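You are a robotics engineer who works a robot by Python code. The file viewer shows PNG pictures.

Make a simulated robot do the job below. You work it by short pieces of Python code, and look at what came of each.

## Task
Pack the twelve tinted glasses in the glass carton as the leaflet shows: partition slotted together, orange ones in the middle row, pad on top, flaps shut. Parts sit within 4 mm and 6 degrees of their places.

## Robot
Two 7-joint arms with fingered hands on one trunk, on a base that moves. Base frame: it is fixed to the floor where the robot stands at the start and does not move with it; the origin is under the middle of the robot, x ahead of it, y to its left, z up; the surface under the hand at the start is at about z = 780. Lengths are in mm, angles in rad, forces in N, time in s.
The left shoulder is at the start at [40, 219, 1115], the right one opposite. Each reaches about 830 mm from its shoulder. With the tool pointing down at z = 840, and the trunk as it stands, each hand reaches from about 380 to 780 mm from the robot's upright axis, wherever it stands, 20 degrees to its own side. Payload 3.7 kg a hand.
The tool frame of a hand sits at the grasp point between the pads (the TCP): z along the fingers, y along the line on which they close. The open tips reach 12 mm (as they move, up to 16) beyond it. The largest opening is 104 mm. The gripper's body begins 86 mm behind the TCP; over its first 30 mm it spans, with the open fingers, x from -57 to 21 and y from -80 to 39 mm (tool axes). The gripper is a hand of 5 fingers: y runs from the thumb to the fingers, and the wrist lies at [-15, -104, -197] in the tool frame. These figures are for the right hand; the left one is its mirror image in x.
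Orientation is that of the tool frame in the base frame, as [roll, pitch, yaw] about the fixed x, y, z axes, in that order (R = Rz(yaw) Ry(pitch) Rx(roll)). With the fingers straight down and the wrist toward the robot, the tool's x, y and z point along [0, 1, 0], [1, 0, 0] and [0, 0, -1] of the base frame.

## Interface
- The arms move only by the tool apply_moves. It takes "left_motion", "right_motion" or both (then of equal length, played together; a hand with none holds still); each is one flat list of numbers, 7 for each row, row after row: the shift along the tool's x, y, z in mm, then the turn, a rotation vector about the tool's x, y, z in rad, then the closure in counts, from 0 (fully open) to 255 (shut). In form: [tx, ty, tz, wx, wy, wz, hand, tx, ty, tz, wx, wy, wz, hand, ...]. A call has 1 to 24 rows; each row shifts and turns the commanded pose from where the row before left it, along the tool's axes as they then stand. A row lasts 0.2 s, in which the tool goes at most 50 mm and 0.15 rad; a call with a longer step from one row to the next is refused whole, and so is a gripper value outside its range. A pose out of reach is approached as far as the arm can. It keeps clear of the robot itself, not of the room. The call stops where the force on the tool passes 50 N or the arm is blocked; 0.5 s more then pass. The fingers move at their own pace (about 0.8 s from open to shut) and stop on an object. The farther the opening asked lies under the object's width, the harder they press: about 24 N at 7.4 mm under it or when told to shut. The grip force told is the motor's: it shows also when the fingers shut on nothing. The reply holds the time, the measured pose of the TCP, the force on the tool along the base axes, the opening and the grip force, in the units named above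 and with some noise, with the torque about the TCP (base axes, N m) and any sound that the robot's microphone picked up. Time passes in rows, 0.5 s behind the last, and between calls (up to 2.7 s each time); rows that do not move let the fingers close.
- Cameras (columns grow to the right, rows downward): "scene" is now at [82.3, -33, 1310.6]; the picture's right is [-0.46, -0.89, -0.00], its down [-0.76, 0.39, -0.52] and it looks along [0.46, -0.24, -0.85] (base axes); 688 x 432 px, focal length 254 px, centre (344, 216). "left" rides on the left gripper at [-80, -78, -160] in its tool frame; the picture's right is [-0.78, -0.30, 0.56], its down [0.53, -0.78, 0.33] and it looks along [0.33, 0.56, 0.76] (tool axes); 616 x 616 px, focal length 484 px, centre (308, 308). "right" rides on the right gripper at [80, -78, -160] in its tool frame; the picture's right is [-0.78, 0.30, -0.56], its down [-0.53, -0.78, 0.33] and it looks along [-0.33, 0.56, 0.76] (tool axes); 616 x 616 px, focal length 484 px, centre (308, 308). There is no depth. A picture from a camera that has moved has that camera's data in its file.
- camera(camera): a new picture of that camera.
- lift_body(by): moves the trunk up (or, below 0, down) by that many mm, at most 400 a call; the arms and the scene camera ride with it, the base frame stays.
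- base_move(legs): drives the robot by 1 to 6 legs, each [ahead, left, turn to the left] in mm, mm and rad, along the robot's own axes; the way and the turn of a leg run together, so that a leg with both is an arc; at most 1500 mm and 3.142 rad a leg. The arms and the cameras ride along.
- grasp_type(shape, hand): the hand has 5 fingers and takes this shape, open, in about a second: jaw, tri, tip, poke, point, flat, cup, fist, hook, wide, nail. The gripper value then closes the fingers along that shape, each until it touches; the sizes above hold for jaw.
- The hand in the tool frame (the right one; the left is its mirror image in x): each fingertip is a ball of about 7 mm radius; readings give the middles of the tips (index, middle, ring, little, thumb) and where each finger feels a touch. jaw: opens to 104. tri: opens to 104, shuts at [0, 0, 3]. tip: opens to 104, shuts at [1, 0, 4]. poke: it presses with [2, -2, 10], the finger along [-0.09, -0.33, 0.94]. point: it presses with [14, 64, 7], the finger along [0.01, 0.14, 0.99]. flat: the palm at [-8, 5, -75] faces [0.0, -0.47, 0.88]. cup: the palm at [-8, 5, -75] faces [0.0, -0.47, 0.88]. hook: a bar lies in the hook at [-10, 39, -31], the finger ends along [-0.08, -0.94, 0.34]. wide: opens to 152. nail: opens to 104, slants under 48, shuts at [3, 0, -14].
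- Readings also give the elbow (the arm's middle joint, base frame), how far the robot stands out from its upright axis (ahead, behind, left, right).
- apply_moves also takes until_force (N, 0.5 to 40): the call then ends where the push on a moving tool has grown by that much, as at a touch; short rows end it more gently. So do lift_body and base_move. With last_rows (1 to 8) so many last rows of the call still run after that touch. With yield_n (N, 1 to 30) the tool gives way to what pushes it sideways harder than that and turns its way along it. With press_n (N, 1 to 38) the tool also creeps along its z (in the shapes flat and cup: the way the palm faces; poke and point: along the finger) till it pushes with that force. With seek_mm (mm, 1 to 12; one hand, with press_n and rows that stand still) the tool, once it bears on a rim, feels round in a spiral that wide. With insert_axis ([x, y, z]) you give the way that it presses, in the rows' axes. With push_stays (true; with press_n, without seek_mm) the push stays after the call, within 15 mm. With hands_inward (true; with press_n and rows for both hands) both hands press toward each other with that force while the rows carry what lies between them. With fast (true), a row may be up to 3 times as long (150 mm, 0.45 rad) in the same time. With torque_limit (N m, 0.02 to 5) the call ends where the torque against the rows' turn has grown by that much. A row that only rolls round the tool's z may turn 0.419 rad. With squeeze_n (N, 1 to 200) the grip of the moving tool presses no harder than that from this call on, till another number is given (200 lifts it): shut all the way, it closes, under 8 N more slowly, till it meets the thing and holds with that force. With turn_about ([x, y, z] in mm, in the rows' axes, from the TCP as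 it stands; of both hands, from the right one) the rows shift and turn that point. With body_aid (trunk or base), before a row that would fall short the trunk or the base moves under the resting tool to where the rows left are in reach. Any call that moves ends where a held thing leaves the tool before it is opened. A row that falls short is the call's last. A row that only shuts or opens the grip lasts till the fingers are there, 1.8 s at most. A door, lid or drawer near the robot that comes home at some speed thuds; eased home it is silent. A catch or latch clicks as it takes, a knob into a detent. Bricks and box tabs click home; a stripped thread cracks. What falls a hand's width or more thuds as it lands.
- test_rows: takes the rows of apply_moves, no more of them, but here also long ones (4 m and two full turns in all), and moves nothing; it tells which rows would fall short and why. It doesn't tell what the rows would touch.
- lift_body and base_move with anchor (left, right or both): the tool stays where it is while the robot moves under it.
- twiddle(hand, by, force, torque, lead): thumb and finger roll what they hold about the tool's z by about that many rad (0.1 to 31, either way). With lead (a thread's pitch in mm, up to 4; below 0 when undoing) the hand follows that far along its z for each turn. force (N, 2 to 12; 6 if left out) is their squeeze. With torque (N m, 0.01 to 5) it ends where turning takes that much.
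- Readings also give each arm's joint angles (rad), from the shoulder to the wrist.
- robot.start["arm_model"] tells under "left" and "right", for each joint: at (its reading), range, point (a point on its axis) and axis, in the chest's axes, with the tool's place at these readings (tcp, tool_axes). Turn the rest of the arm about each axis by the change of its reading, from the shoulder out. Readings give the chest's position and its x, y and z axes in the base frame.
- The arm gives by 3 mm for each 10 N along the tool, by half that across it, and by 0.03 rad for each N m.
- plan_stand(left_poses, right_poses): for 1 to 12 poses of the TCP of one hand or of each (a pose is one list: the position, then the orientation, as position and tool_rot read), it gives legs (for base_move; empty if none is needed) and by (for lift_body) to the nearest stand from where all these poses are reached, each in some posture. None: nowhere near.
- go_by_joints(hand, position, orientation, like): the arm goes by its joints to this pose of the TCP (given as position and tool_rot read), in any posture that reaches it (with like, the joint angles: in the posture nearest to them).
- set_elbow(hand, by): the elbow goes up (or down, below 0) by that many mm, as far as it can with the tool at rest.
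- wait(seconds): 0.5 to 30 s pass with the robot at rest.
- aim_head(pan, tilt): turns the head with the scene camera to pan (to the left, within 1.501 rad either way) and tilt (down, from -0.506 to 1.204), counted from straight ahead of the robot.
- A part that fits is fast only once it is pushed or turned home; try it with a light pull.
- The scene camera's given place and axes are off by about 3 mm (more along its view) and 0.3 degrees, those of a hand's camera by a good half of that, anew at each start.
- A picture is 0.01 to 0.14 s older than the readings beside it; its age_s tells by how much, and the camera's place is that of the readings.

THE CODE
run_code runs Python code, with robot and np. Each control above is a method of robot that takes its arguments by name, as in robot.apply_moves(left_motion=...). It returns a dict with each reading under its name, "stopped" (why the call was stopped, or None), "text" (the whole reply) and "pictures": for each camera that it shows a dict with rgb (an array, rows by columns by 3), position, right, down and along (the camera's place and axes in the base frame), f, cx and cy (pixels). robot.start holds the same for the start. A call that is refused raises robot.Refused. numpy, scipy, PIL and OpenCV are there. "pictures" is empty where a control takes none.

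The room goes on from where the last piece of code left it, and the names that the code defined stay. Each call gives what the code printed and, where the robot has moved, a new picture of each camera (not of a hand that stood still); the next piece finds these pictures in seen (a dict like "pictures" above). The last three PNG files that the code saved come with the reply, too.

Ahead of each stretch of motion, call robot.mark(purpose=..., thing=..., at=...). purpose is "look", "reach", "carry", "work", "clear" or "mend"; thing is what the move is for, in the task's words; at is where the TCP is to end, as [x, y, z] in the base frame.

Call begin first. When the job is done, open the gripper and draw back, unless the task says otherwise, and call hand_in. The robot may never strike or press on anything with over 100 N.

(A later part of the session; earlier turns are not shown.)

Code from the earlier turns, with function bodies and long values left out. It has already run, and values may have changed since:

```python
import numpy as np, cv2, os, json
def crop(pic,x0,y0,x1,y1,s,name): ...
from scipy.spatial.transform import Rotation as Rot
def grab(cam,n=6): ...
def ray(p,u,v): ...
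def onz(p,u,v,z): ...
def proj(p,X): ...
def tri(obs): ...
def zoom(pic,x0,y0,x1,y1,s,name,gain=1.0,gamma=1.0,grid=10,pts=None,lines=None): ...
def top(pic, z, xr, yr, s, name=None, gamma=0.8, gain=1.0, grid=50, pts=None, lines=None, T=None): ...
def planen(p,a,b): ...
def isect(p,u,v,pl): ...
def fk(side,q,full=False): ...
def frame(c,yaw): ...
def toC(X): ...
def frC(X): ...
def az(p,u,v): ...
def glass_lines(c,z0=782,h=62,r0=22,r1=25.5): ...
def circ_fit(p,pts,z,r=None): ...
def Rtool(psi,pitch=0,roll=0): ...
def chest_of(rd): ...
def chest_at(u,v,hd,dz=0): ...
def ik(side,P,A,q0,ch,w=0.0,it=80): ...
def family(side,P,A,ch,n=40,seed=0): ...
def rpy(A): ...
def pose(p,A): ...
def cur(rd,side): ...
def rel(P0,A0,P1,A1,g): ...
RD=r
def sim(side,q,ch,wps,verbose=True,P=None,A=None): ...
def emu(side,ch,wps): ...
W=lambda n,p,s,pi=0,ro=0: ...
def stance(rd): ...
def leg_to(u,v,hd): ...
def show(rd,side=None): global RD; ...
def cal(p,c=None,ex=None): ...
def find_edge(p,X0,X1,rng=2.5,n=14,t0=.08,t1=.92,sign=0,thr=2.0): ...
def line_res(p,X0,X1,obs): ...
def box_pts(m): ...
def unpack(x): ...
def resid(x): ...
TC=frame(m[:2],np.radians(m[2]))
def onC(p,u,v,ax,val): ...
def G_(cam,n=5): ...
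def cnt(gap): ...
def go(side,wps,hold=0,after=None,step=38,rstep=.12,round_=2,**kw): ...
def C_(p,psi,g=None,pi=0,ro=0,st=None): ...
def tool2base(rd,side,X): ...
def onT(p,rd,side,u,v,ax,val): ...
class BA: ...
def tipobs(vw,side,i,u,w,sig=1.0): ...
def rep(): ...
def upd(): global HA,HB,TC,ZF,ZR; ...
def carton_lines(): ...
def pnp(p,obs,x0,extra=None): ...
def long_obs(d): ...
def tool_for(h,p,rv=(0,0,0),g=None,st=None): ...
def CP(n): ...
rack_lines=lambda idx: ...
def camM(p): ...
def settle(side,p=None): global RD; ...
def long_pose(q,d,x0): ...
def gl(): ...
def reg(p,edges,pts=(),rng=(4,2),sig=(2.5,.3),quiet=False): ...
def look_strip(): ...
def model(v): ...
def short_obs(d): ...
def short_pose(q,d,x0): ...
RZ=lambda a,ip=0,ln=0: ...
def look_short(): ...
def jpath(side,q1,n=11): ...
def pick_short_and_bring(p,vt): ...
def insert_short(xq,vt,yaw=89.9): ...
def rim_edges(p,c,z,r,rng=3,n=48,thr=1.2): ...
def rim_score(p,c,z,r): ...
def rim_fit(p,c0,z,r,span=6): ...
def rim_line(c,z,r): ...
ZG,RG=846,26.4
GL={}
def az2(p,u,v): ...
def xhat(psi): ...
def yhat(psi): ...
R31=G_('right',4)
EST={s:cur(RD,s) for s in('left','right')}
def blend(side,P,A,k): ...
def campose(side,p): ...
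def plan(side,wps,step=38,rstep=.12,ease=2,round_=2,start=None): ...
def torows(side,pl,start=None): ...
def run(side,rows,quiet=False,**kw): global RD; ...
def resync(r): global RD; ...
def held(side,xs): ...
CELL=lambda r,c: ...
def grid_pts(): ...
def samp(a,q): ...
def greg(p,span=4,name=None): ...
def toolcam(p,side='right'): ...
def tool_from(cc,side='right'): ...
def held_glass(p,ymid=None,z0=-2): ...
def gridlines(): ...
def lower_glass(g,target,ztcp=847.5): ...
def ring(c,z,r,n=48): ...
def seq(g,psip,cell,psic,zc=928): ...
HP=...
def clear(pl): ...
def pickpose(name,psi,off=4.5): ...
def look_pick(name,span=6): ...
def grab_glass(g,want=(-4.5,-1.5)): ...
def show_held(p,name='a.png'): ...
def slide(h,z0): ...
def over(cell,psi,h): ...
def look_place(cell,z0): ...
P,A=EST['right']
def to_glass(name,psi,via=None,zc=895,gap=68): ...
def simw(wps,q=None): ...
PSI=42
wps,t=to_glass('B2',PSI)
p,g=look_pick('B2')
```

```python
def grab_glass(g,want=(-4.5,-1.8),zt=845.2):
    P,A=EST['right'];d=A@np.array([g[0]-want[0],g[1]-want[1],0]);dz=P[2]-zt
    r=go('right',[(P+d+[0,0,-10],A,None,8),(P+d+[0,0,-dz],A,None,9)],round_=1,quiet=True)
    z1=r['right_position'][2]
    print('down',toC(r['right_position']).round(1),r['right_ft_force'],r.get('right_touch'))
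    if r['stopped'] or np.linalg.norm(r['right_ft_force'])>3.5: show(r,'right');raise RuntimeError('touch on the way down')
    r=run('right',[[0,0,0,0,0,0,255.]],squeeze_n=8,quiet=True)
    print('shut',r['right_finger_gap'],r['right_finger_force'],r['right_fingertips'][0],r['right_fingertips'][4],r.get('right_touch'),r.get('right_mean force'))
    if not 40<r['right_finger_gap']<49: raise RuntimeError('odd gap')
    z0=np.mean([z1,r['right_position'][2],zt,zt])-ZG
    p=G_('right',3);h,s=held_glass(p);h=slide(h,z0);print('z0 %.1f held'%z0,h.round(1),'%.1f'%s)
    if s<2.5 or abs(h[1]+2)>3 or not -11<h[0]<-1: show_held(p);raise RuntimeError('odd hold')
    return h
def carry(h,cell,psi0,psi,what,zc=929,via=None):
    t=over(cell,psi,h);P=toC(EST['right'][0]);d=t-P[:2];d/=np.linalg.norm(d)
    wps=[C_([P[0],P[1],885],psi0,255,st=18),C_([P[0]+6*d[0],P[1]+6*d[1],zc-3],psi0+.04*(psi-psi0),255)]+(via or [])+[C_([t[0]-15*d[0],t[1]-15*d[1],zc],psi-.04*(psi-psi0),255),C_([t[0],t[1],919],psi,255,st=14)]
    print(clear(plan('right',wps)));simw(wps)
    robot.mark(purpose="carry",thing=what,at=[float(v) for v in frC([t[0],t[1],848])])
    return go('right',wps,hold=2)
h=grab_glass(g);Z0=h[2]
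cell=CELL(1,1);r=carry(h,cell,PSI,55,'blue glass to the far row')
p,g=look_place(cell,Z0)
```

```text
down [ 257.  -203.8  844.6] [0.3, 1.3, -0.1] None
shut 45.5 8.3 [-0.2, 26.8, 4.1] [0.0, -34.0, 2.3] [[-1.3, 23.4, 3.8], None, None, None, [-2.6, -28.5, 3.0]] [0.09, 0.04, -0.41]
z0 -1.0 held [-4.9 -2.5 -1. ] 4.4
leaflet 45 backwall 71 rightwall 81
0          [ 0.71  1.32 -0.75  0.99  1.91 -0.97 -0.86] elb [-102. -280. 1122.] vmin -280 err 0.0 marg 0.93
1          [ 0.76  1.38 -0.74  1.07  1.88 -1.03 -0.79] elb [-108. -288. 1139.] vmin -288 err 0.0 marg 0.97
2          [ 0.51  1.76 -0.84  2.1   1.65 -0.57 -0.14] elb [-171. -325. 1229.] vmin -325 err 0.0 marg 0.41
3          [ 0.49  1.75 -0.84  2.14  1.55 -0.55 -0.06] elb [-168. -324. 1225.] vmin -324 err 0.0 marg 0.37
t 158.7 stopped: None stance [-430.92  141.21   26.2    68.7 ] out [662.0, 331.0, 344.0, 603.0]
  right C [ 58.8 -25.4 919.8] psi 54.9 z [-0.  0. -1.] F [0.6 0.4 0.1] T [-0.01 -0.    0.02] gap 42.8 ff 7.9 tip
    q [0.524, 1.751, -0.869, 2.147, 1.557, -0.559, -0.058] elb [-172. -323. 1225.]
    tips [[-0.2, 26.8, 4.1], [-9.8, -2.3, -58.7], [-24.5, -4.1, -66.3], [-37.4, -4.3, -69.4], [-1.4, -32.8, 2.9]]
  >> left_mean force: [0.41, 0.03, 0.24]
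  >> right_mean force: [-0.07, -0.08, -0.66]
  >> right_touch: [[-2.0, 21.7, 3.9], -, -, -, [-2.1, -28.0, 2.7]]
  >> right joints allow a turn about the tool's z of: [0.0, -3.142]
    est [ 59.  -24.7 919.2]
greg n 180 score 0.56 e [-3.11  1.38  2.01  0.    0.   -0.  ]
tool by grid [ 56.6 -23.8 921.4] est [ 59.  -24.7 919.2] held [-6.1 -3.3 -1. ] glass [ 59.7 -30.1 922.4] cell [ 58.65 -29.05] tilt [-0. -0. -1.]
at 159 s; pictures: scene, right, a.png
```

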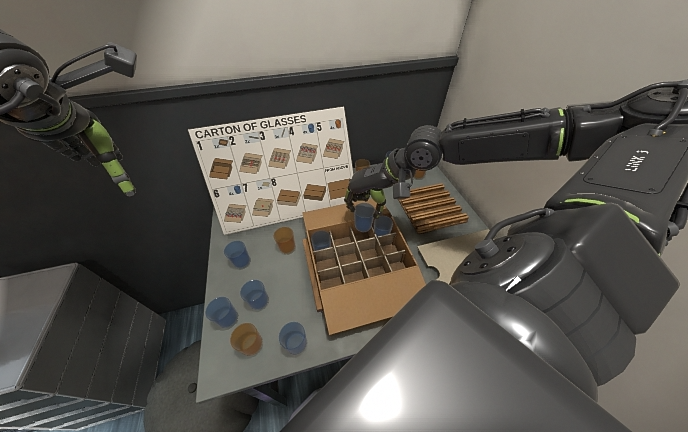

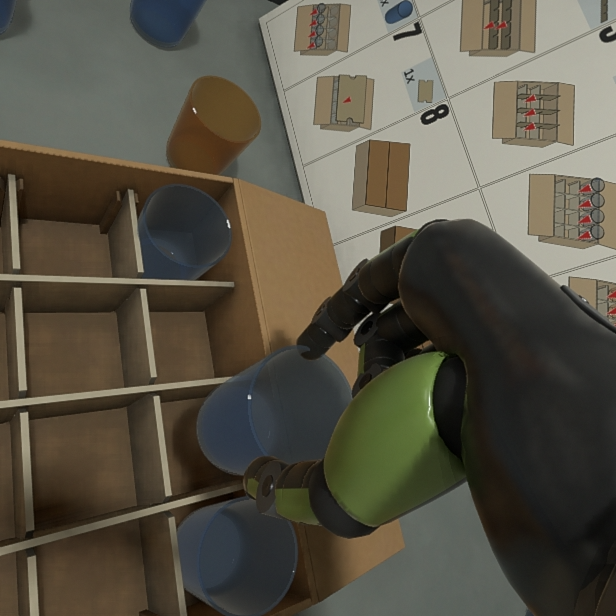

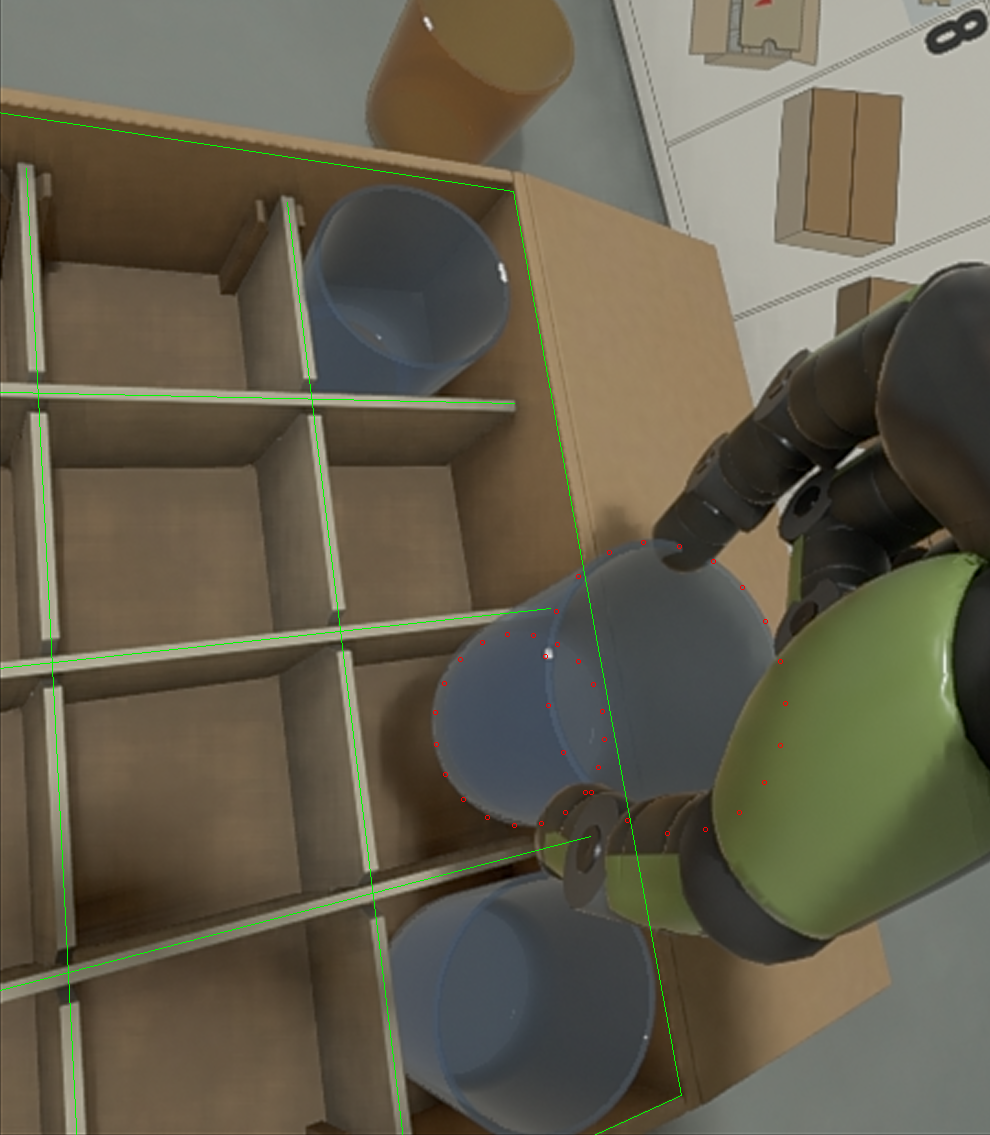

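```python
cc=greg(p,5)
for c in (0,3): print(c,rim_fit(cc,CELL(1,c),849.5,RG,5),CELL(1,c))
def set_down(g,cell,z0,gap=55,dy=0.):
    P,A=EST['right'];d=TC[:3,:3]@np.r_[cell-g[:2],0];z=P[2];zt=848.8+z0-0.6
    r=go('right',[(P+d+[0,0,-10],A,255,10),(P+d+[0,0,862-z],A,255,18)],round_=1,quiet=True)
    print('mid',toC(r['right_position']).round(1),r['right_ft_force'])
    if np.linalg.norm(r['right_ft_force'])>3.5: show(r,'right');raise RuntimeError('touch')
    P,A=EST['right']
    r=go('right',[(P+[0,0,zt-P[2]],A,255,4)],round_=1,until_force=3.5,quiet=True)
    print('low',toC(r['right_position']).round(1),'aim z %.1f'%zt,(np.array(r['right_ft_force'])@TC[:3,:3]).round(1),r.get('right_touch'),r['stopped'])
    if r['right_position'][2]>zt+3.2: raise RuntimeError('stopped high')
    return r
def let_go(what,gap=55,dy=0.):
    P=EST['right'][0]
    robot.mark(purpose="clear",thing=what,at=[float(v) for v in P+[0,0,36]])
    r=run('right',[[0,dy,0,0,0,0,cnt(gap)],[0,0,0,0,0,0,cnt(gap)]],quiet=True)
    print('open',r['right_finger_gap'],r['right_fingertips'][0],r['right_fingertips'][4],r.get('right_touch'),r['right_ft_force'])
    return r
r=set_down(g,cell,Z0);r=let_go('blue glass in the far row')
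p=G_('right',3);zoom(p,100,220,420,540,3,'a.png',gamma=.75,grid=0)
```

```text
greg n 180 score 0.56 e [-3.11  1.38  2.01  0.    0.   -0.  ]
0 (array([ 61.65, -87.75]), np.float64(3.65160193334325)) [ 58.65 -87.75]
3 (array([56.15, 89.35]), np.float64(4.618012210508393)) [58.65 88.35]
mid [ 58.  -23.4 861.6] [0.3, 0.2, -1.2]
t 161.9 stopped: stopped in row 5 (right hand): the force on the tool changed by as much as was asked; the commanded pose now lies on the row's line, as far along as the tool got stance [-431.15  141.38   26.2    68.7 ] out [662.0, 331.0, 344.0, 603.0]
  right C [ 57.7 -22.9 848.4] psi 54.9 z [-0.  0. -1.] F [-1.5  0.1  0.9] T [-0.02 -0.   -0.03] gap 42.7 ff 8.1 tip
    q [0.431, 1.625, -0.958, 2.068, 1.326, -0.442, 0.031] elb [-153. -318. 1187.]
    tips [[-0.3, 25.8, 4.3], [-9.8, -2.3, -58.7], [-24.5, -4.1, -66.3], [-37.4, -4.3, -69.4], [0.0, -33.6, 3.0]]
  >> right_touch: [[-1.9, 21.8, 3.9], -, -, -, [-2.5, -27.6, 2.7]]
  >> right joints allow a turn about the tool's z of: [0.0, 0.0]
  >> stopped in row 5 (right hand): the force on the tool changed by as much as was asked; the commanded pose now lies on the row's line, as far along as the tool got
    est [ 57.7 -22.9 848.4]
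low [ 57.7 -22.9 848.4] aim z 847.2 [-1.5  0.1  0.9] [[-1.9, 21.8, 3.9], None, None, None, [-2.5, -27.6, 2.7]] stopped in row 5 (right hand): the force on the tool changed by as much as was asked; the commanded pose now lies on the row's line, as far along as the tool got
open 57.3 [-0.4, 34.5, 4.1] [-0.2, -36.6, 2.6] None [0.1, 0.1, 1.0]
at 163 s; pictures: scene, right, a.png
```

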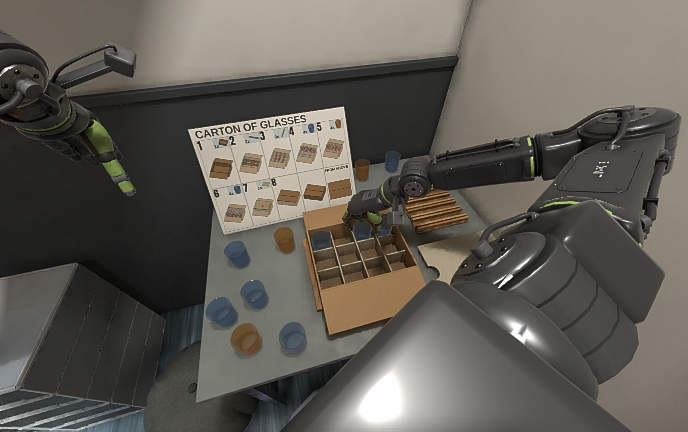

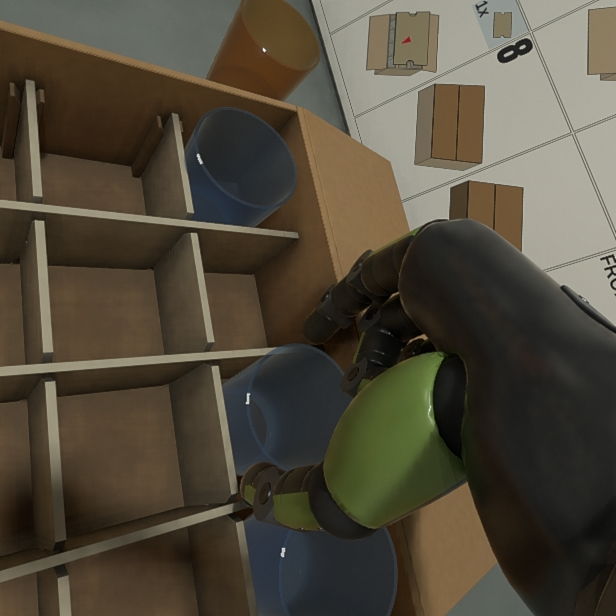

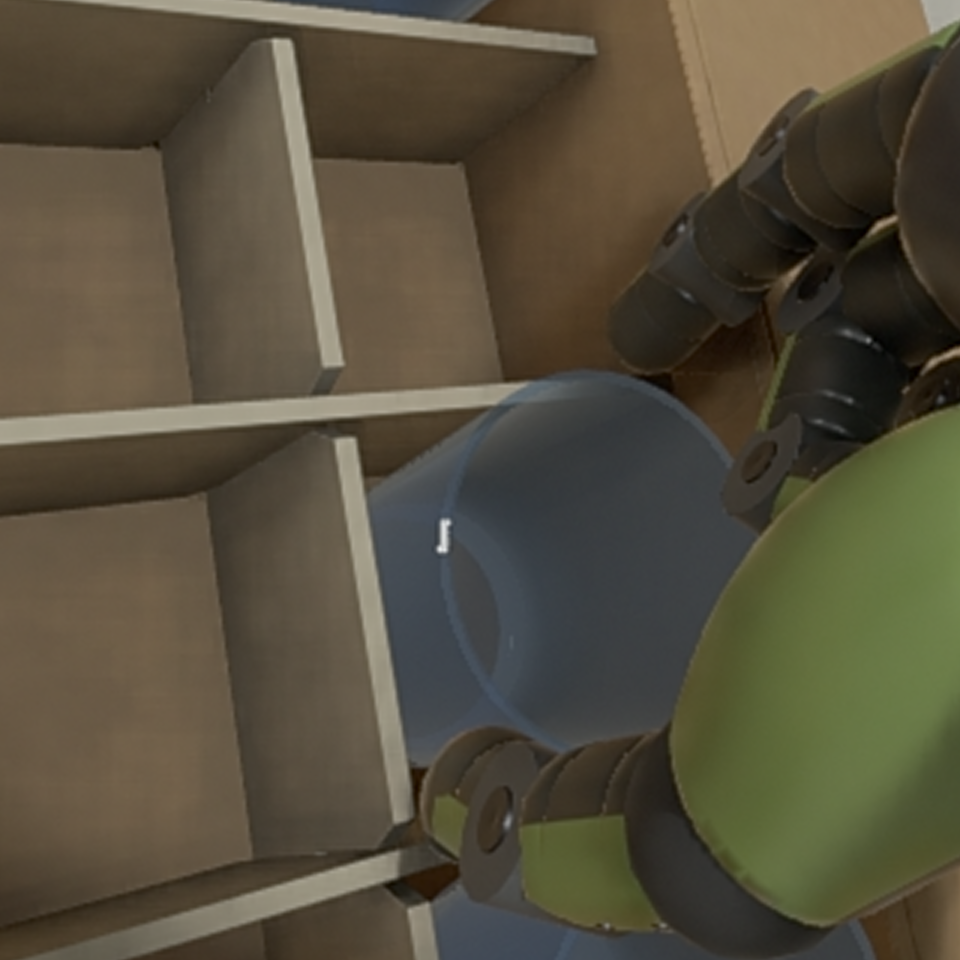

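```python
t=dict(toolcam(R31));t['rgb']=R31['rgb'];print(R31['rd']['right_fingertips'][0])
L=[[(x,y,z) for z in (10,-120)] for x in (0,) for y in (40,50,60,70)]+[[(0,y,z) for y in (30,70)] for z in(0,-20,-40,-60,-80,-100)]
zoom(t,280,190,480,390,5,'a.png',gamma=.6,grid=20,lines=L)
```

```text
[0.3, 43.4, 4.5]
at 163 s; pictures: a.png
```

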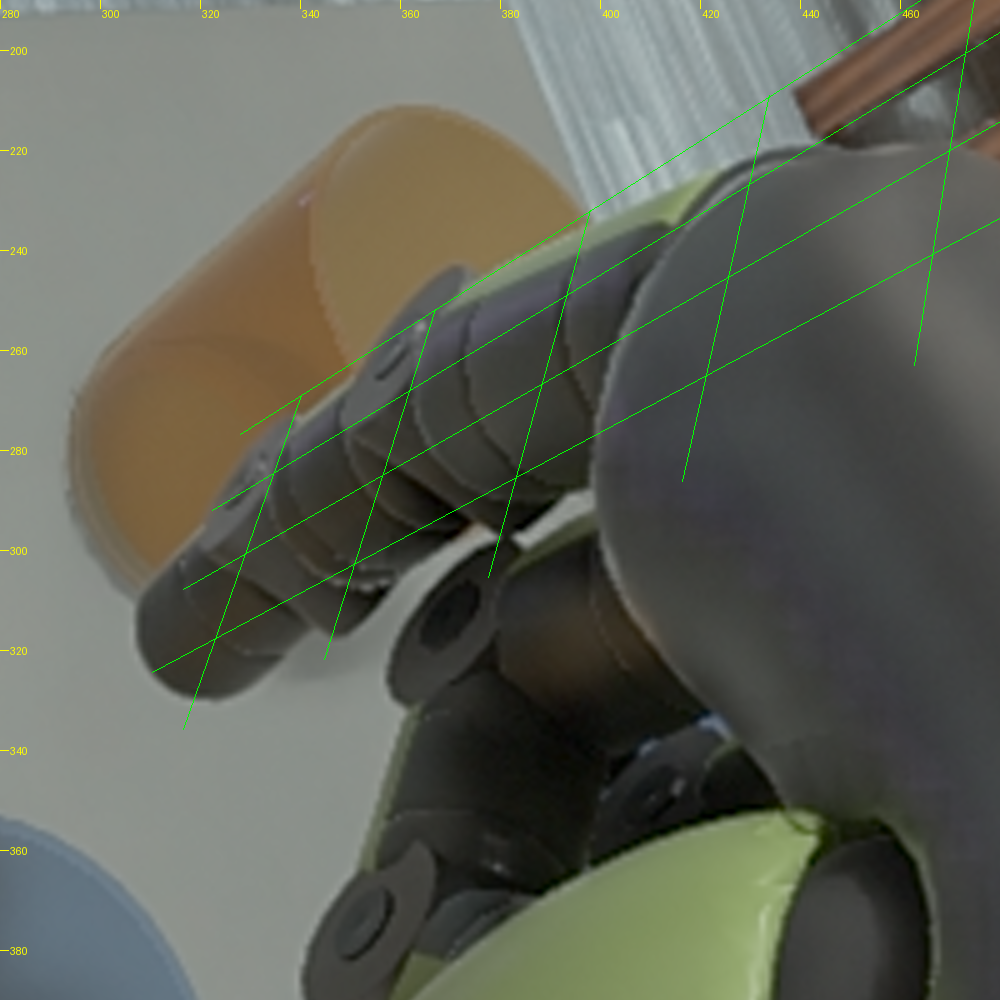

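```python
HP0=HP.copy()
HP=np.array([(0,50,0),(0,-52,0),(14,54,-25),(20,50,-60),(-58,42,-60),(24,42,-100),(-58,41,-110),(24,-60,-60),(-20,-60,-60),(21,-80,-100),(-57,-80,-100)]+[(80+a,-78+b,-160+c) for a in(-28,28) for b in(-28,28) for c in (-30,15)]+[(-15+a,-104+b,-197) for a in(-50,50) for b in(-50,50)],float)
PSI=0;wps,t=to_glass('B3',PSI,gap=64,zc=890)
wps[-2]=C_([t[0]-12,t[1],892],PSI,cnt(64));wps[-1]=C_([t[0]-1,t[1],872],PSI,cnt(64),st=12)
print(clear(plan('right',wps)));simw(wps+[C_([t[0]+2,t[1],845],PSI)])
rows=torows('right',plan('right',wps+[C_([t[0]+2,t[1],845],PSI)]));print(len(rows))
print(robot.test_rows(right_motion=[float(v) for r_ in rows[:24] for v in r_])['text'].split('fingertips')[0][:600])
```

```text
leaflet 33 backwall 12 rightwall 136
0          [ 0.44  1.64 -0.95  2.07  1.37 -0.45  0.  ] elb [-153. -318. 1193.] vmin -318 err 0.0 marg 0.44
1          [ 0.47  1.69 -0.92  2.11  1.45 -0.49 -0.02] elb [-159. -321. 1207.] vmin -321 err 0.0 marg 0.40
2          [ 0.97  1.1  -0.75  0.72  1.22 -0.9  -0.04] elb [ -55. -224. 1105.] vmin -321 err 0.0 marg 0.45
3          [ 1.02  1.01 -0.75  0.54  1.23 -0.85 -0.15] elb [ -40. -199. 1100.] vmin -213 err 0.1 marg 0.50
4          [ 1.05  0.92 -0.73  0.36  1.25 -0.79 -0.28] elb [ -28. -176. 1095.] vmin -189 err 0.1 marg 0.33
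17
every row is in reach
right
at 163 s; pictures: scene
```

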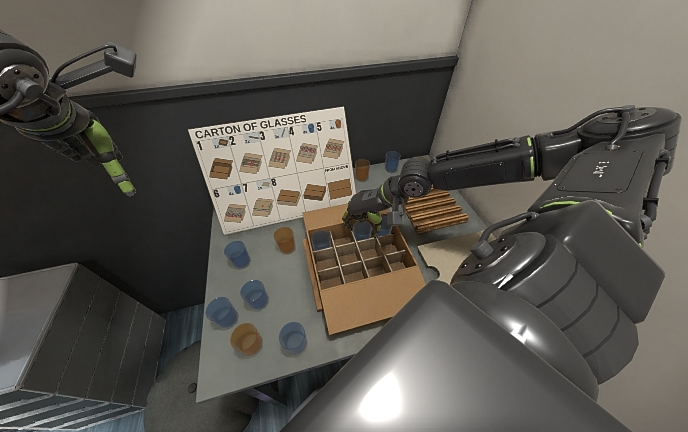

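```python
robot.mark(purpose="reach",thing="blue glass",at=[float(v) for v in frC([t[0],t[1],845])])
r=go('right',wps,hold=1)
p,g=look_pick('B3')
c=cal(p);print('O1',rim_fit(c,GL['O1'],ZG,RG,5))
```

```text
t 168.0 stopped: None stance [-429.71  140.59   26.2    67.9 ] out [662.0, 330.0, 345.0, 751.0]
  right C [ 353.9 -234.7  873. ] psi -0.1 z [ 0. -0. -1.] F [-0.2  0.9  0.4] T [ 0.02 -0.01  0.  ] gap 64.7 ff 0.0 tip
    q [0.998, 1.018, -0.712, 0.583, 1.189, -0.867, -0.119] elb [ -43. -204. 1098.]
    tips [[-1.1, 39.4, 4.2], [-9.7, -3.9, -46.7], [-24.9, -6.9, -55.9], [-35.8, -8.2, -61.9], [-0.4, -39.8, 3.0]]
  >> right joints allow a turn about the tool's z of: [1.047, 0.0]
    est [ 352.6 -235.4  872.2]
rim [ 354.1 -240.7] score 4.70 was [ 353.1 -240.2] tool by cam [ 354.5 -235.8  873.5] est [ 352.6 -235.4  872.2]
glass in tool [-4.9 -0.5 27.5]
O1 (array([ 336.13, -118.81]), np.float64(1.9444444444444444))
at 168 s; pictures: scene, right, a.png
```

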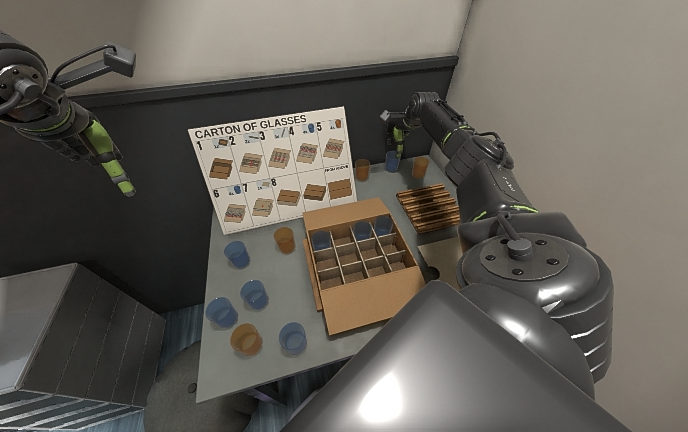

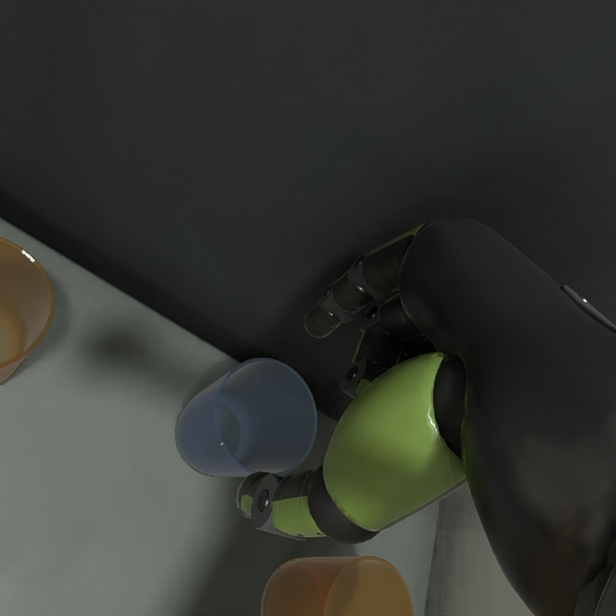

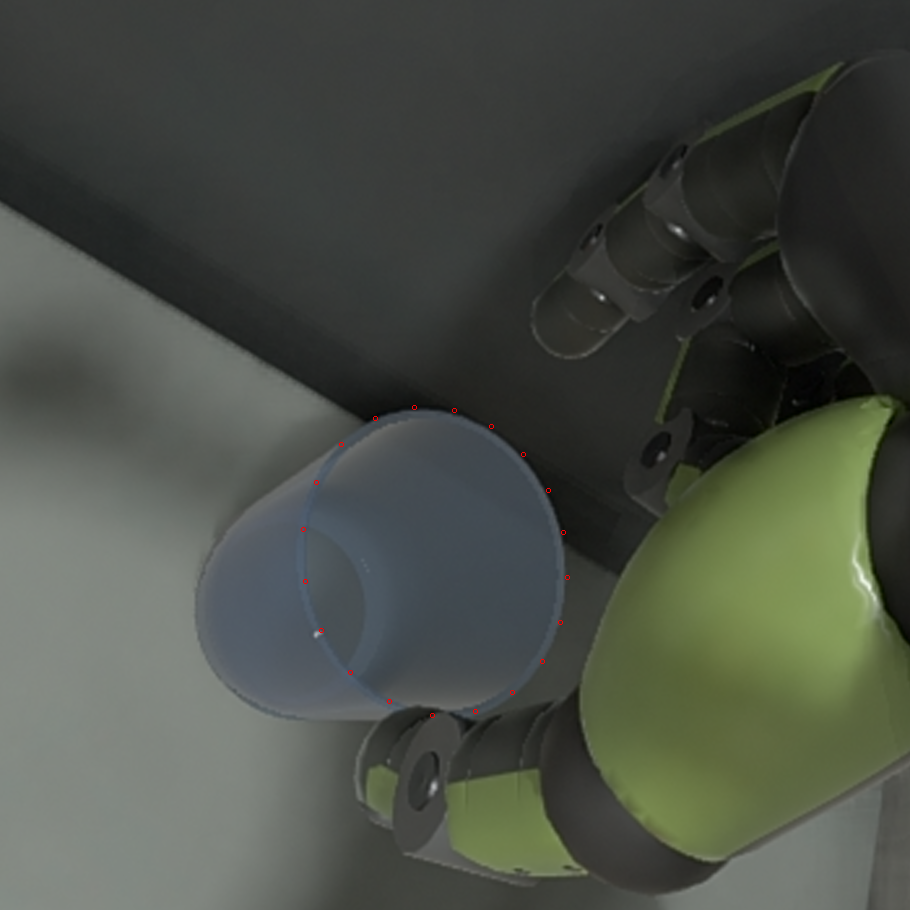

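```python
h=grab_glass(g,want=(-4.5,-1.5));Z0=h[2]
cell=CELL(1,2)
r=carry(h,cell,PSI,48,'blue glass to the far row',via=[C_([190,-120,930],27,255)])
p,g=look_place(cell,Z0)
cc=greg(p,5)
for c in (1,3): print(c,rim_fit(cc,CELL(1,c),849.5,RG,5),CELL(1,c))
```

```text
down [ 354.4 -235.2  845.8] [0.0, 0.4, 0.3] None
shut 45.4 8.1 [-0.5, 27.8, 3.7] [0.0, -33.5, 3.6] [[0.2, 23.8, 4.0], None, None, None, [-0.2, -27.6, 3.3]] [0.11, 0.07, 0.03]
z0 -0.5 held [-3.6 -1.9 -0.5] 4.4
leaflet 40 backwall 10 rightwall 136
0          [ 1.03  1.02 -0.71  0.57  1.18 -0.89 -0.13] elb [ -39. -203. 1102.] vmin -203 err 0.0 marg 0.50
1          [ 1.05  1.08 -0.71  0.69  1.18 -0.99 -0.1 ] elb [ -46. -218. 1115.] vmin -218 err 0.0 marg 0.58
2          [ 0.53  1.62 -0.75  1.71  1.5  -0.71  0.14] elb [-148. -317. 1190.] vmin -317 err 0.0 marg 0.80
3          [ 0.54  1.55 -0.73  2.19  1.2  -0.81  0.41] elb [-139. -312. 1172.] vmin -319 err 0.0 marg 0.32
4          [ 0.52  1.53 -0.75  2.22  1.15 -0.81  0.43] elb [-135. -309. 1165.] vmin -309 err 0.0 marg 0.29
t 175.4 stopped: None stance [-430.39  141.09   26.2    64.4 ] out [662.0, 332.0, 344.0, 605.0]
  right C [ 59.4  31.5 919.6] psi 48.2 z [ 0.  0. -1.] F [ 0.3 -0.2 -0.7] T [-0.    0.01  0.01] gap 43.3 ff 8.1 tip
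    q [0.567, 1.541, -0.785, 2.225, 1.162, -0.803, 0.422] elb [-139. -310. 1168.]
    tips [[-0.5, 27.8, 3.7], [-8.2, -1.9, -58.3], [-24.8, -4.1, -66.4], [-36.9, -6.1, -69.5], [-0.5, -31.9, 3.2]]
  >> left_mean force: [-0.06, -0.14, 0.1]
  >> right_mean force: [-0.07, 0.16, -0.39]
  >> right_touch: [[-0.4, 23.8, 4.4], -, -, -, [0.4, -25.8, 2.7]]
  >> right joints allow a turn about the tool's z of: [2.269, -3.491]
    est [ 60.   32.7 919.2]
greg n 128 score 0.47 e [-2.21  0.76  2.09 -0.02 -0.02 -0.01]
tool by grid [ 57.2  32.2 921.3] est [ 60.   32.7 919.2] held [-4.  -1.1 -0.5] glass [ 59.5  28.8 921.8] cell [58.65 29.65] tilt [ 0. -0. -1.]
greg n 128 score 0.47 e [-2.21  0.76  2.09 -0.02 -0.02 -0.01]
1 (array([ 60.15, -28.3 ]), np.float64(3.9013958149385783)) [ 58.65 -29.05]
3 (array([57.15, 90.35]), np.float64(4.5368002162667835)) [58.65 88.35]
at 175 s; pictures: scene, right, a.png
```

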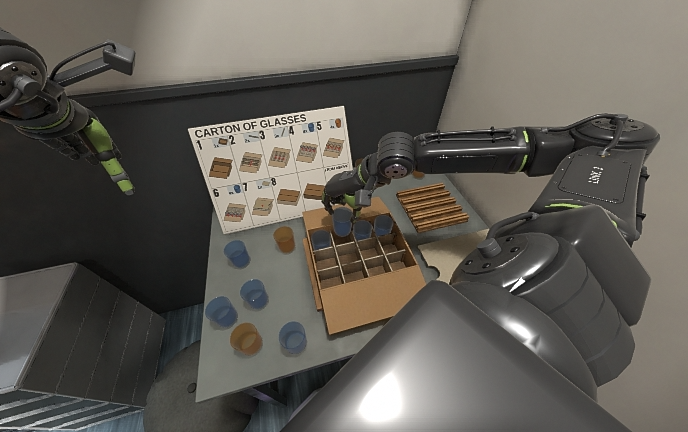

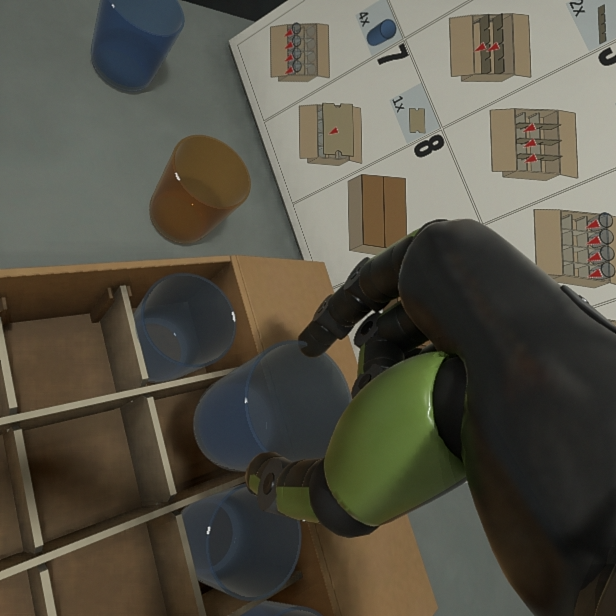

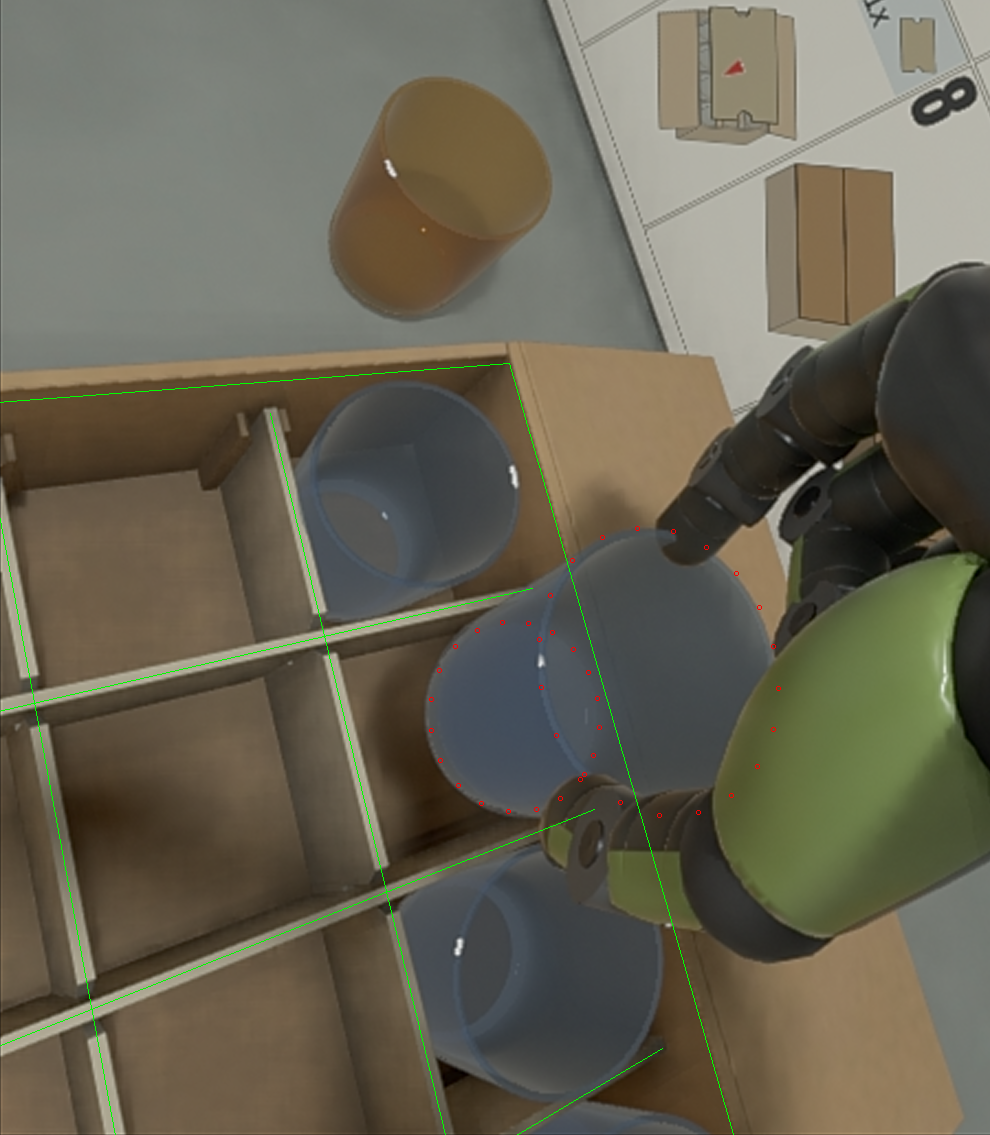

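```python
def set_down(g,cell,z0,dpsi=0):
    P,A=EST['right'];d=TC[:3,:3]@np.r_[cell-g[:2],0];z=P[2];zt=848.8+z0-0.6
    A1=Rot.from_euler('z',dpsi,degrees=True).as_matrix()@A
    r=go('right',[(P+d+[0,0,-10],A1,255,10),(P+d+[0,0,862-z],A1,255,18)],round_=1,quiet=True)
    print('mid',toC(r['right_position']).round(1),r['right_ft_force'])
    if np.linalg.norm(r['right_ft_force'])>3.5: show(r,'right');raise RuntimeError('touch')
    P,A=EST['right']
    r=go('right',[(P+[0,0,zt-P[2]],A,255,4)],round_=1,until_force=3.5,quiet=True)
    print('low',toC(r['right_position']).round(1),'aim z %.1f'%zt,(np.array(r['right_ft_force'])@TC[:3,:3]).round(1),r.get('right_touch'),r['stopped'])
    if r['right_position'][2]>zt+3.2: raise RuntimeError('stopped high')
    return r
r=set_down(g,cell,Z0,4);r=let_go('blue glass in the far row',54)
p=G_('right',3);zoom(p,100,220,420,540,3,'a.png',gamma=.75,grid=0)
```

```text
mid [ 58.9  32.4 861.4] [-0.6, -0.8, -0.4]
low [ 58.4  32.  849.2] aim z 847.7 [0.4 1.  1.5] [[0.0, 23.9, 3.5], None, None, None, [0.5, -26.4, 3.0]] None
open 55.1 [0.0, 34.4, 3.8] [-1.5, -36.4, 2.7] [[-3.3, 44.5, -6.6], None, None, None, None] [-0.3, -1.0, 0.8]
at 179 s; pictures: scene, right, a.png
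```

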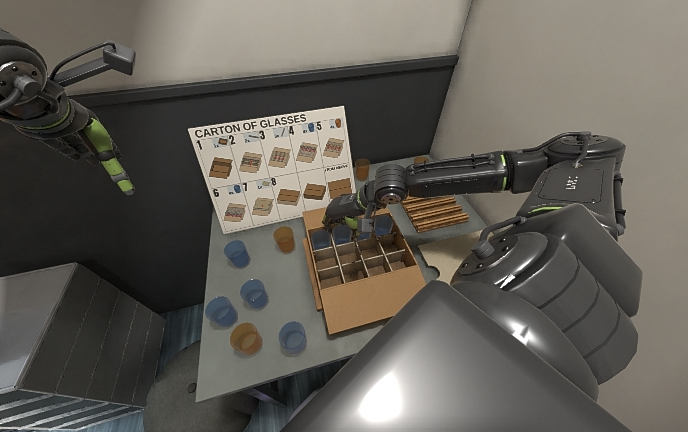

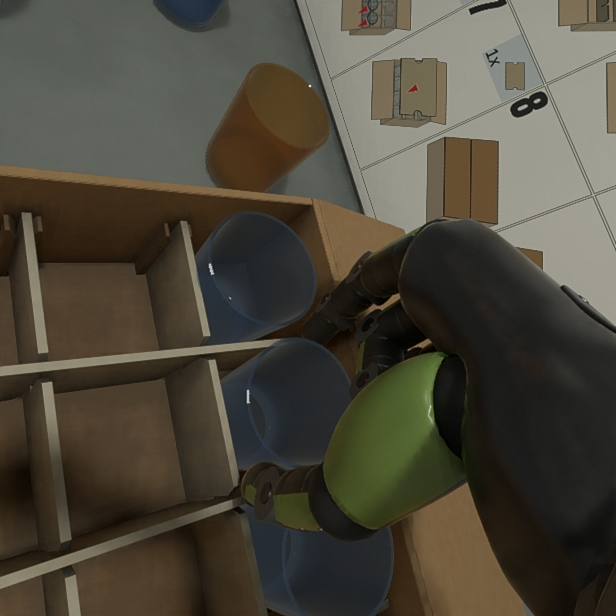

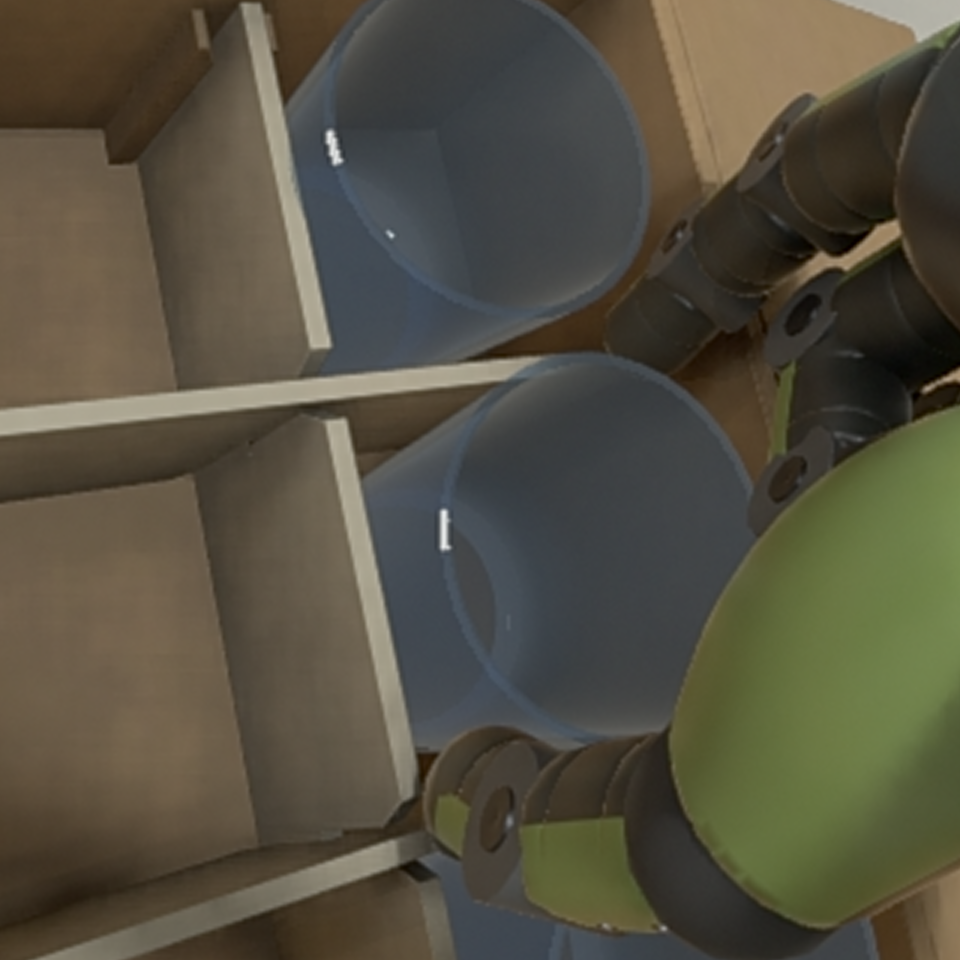

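```python
PSI=20;wps,t=to_glass('O1',PSI,via=[C_([165,-95,900],33,cnt(62)),C_([250,-128,898],23,cnt(66))],gap=66,zc=892)
print(clear(plan('right',wps)));q1=simw(wps)
for c1,p1,c2 in((0,33,1),(1,45,2)):
    print(c1,c2);sim('right',q1,chest_of(RD),seq(GL['O1'],20,CELL(0,c1),p1,922)[1:]+seq(GL['O2'],5,CELL(0,c2),45,922))
```

```text
leaflet 20 backwall 25 rightwall 193
0          [ 0.47  1.46 -0.86  2.13  1.05 -0.67  0.35] elb [-131. -304. 1140.] vmin -304 err 0.0 marg 0.38
1          [ 0.51  1.5  -0.83  2.17  1.13 -0.71  0.33] elb [-134. -307. 1152.] vmin -307 err 0.0 marg 0.35
2          [ 0.52  1.62 -0.82  1.79  1.47 -0.62  0.12] elb [-149. -317. 1185.] vmin -317 err 0.0 marg 0.38
3          [ 0.65  1.37 -0.73  1.42  1.39 -0.83  0.05] elb [-112. -288. 1127.] vmin -313 err 0.0 marg 0.79
4          [ 0.94  1.03 -0.73  0.94  1.26 -0.96 -0.16] elb [ -49. -209. 1088.] vmin -276 err 0.0 marg 0.90
5          [ 0.91  1.01 -0.74  0.9   1.26 -0.92 -0.18] elb [ -49. -206. 1081.] vmin -208 err 0.0 marg 0.87
0 1
pick       [ 0.89  0.98 -0.73  0.83  1.29 -0.87 -0.24] elb [ -48. -198. 1071.] vmin -202 err 0.0 marg 0.80
up         [ 1.    1.05 -0.73  0.95  1.25 -1.03 -0.16] elb [ -47. -212. 1099.] vmin -212 err 0.0 marg 0.83
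over       [ 0.64  2.08 -1.21  2.4   0.94 -0.37  0.77] elb [-243. -328. 1293.] vmin -328 err 0.0 marg 0.11
set        [ 0.85  1.88 -1.59  2.31  0.5  -0.4   1.02] elb [-216. -339. 1229.] vmin -339 err 0.0 marg 0.13
up         [ 0.74  1.99 -1.38  2.37  0.75 -0.39  0.86] elb [-233. -336. 1262.] vmin -339 err 0.0 marg 0.14
h          [ 0.77  1.29 -0.64  0.74  1.54 -0.9  -0.35] elb [ -96. -273. 1119.] vmin -334 err 0.0 marg 0.20
pick       [ 0.71  1.2  -0.63  0.62  1.59 -0.81 -0.46] elb [ -87. -257. 1094.] vmin -269 err 0.0 marg 0.58
up         [ 0.8   1.32 -0.64  0.77  1.52 -0.94 -0.32] elb [ -97. -276. 1126.] vmin -276 err 0.0 marg 0.64
over       [ 0.44  1.95 -0.94  2.41  1.03 -0.42  0.64] elb [-198. -321. 1277.] vmin -322 err 0.1 marg 0.10
set        [ 0.5   1.75 -1.19  2.31  0.6  -0.43  0.86] elb [-172. -325. 1216.] vmin -326 err 0.0 marg 0.12
up         [ 0.48  1.86 -1.06  2.38  0.84 -0.43  0.73] elb [-187. -325. 1248.] vmin -326 err 0.0 marg 0.13
1 2
pick       [ 0.89  0.98 -0.73  0.83  1.29 -0.87 -0.24] elb [ -48. -198. 1071.] vmin -202 err 0.0 marg 0.80
up         [ 1.    1.05 -0.73  0.95  1.25 -1.03 -0.16] elb [ -47. -212. 1099.] vmin -212 err 0.0 marg 0.83
over       [ 0.55  1.93 -1.01  2.41  1.07 -0.46  0.58] elb [-203. -327. 1265.] vmin -327 err 0.0 marg 0.10
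set        [ 0.58  1.75 -1.26  2.31  0.63 -0.44  0.83] elb [-174. -327. 1212.] vmin -328 err 0.0 marg 0.12
up         [ 0.57  1.85 -1.13  2.38  0.87 -0.45  0.68] elb [-190. -328. 1241.] vmin -328 err 0.0 marg 0.13
h          [ 0.79  1.3  -0.69  0.74  1.56 -0.89 -0.35] elb [ -95. -273. 1121.] vmin -328 err 0.1 marg 0.18
pick       [ 0.73  1.21 -0.68  0.62  1.62 -0.8  -0.46] elb [ -87. -258. 1096.] vmin -270 err 0.0 marg 0.58
up         [ 0.83  1.32 -0.69  0.77  1.54 -0.93 -0.32] elb [ -97. -276. 1129.] vmin -276 err 0.0 marg 0.64
over       [ 0.48  1.68 -0.8   2.45  0.94 -0.76  0.75] elb [-157. -320. 1202.] vmin -324 err 0.0 marg 0.06
set        [ 0.37  1.55 -0.94  2.35  0.61 -0.69  0.87] elb [-143. -312. 1160.] vmin -318 err 0.0 marg 0.08
up         [ 0.44  1.63 -0.88  2.42  0.79 -0.73  0.81] elb [-150. -317. 1186.] vmin -317 err 0.0 marg 0.10
at 179 s; pictures: none, as the robot has not moved
```

```python
robot.mark(purpose="reach",thing="orange glass",at=[float(v) for v in frC([t[0],t[1],845])])
r=go('right',wps,hold=1)
p,g=look_pick('O1')
```

```text
t 183.0 stopped: None stance [-429.99  140.45   26.2    68.6 ] out [662.0, 330.0, 345.0, 631.0]
  right C [ 334.  -111.9  872.1] psi 20.0 z [-0.01 -0.   -1.  ] F [-0.3 -0.1  0.2] T [ 0.01 -0.02 -0.02] gap 67.2 ff 0.0 tip
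    q [0.92, 1.031, -0.773, 0.927, 1.281, -0.909, -0.159] elb [ -52. -210. 1084.]
    tips [[0.5, 39.5, 4.1], [-8.6, -4.0, -46.8], [-24.8, -7.0, -56.2], [-36.2, -8.8, -62.2], [-0.3, -41.1, 2.7]]
  >> right joints allow a turn about the tool's z of: [1.745, -0.524]
    est [ 334.1 -113.   872. ]
rim [ 335.6 -117.1] score 4.51 was [ 335.6 -117.6] tool by cam [ 333.8 -111.9  872.8] est [ 334.1 -113.   872. ]
glass in tool [-5.5  0.1 26.8]
at 183 s; pictures: scene, right, a.png
```

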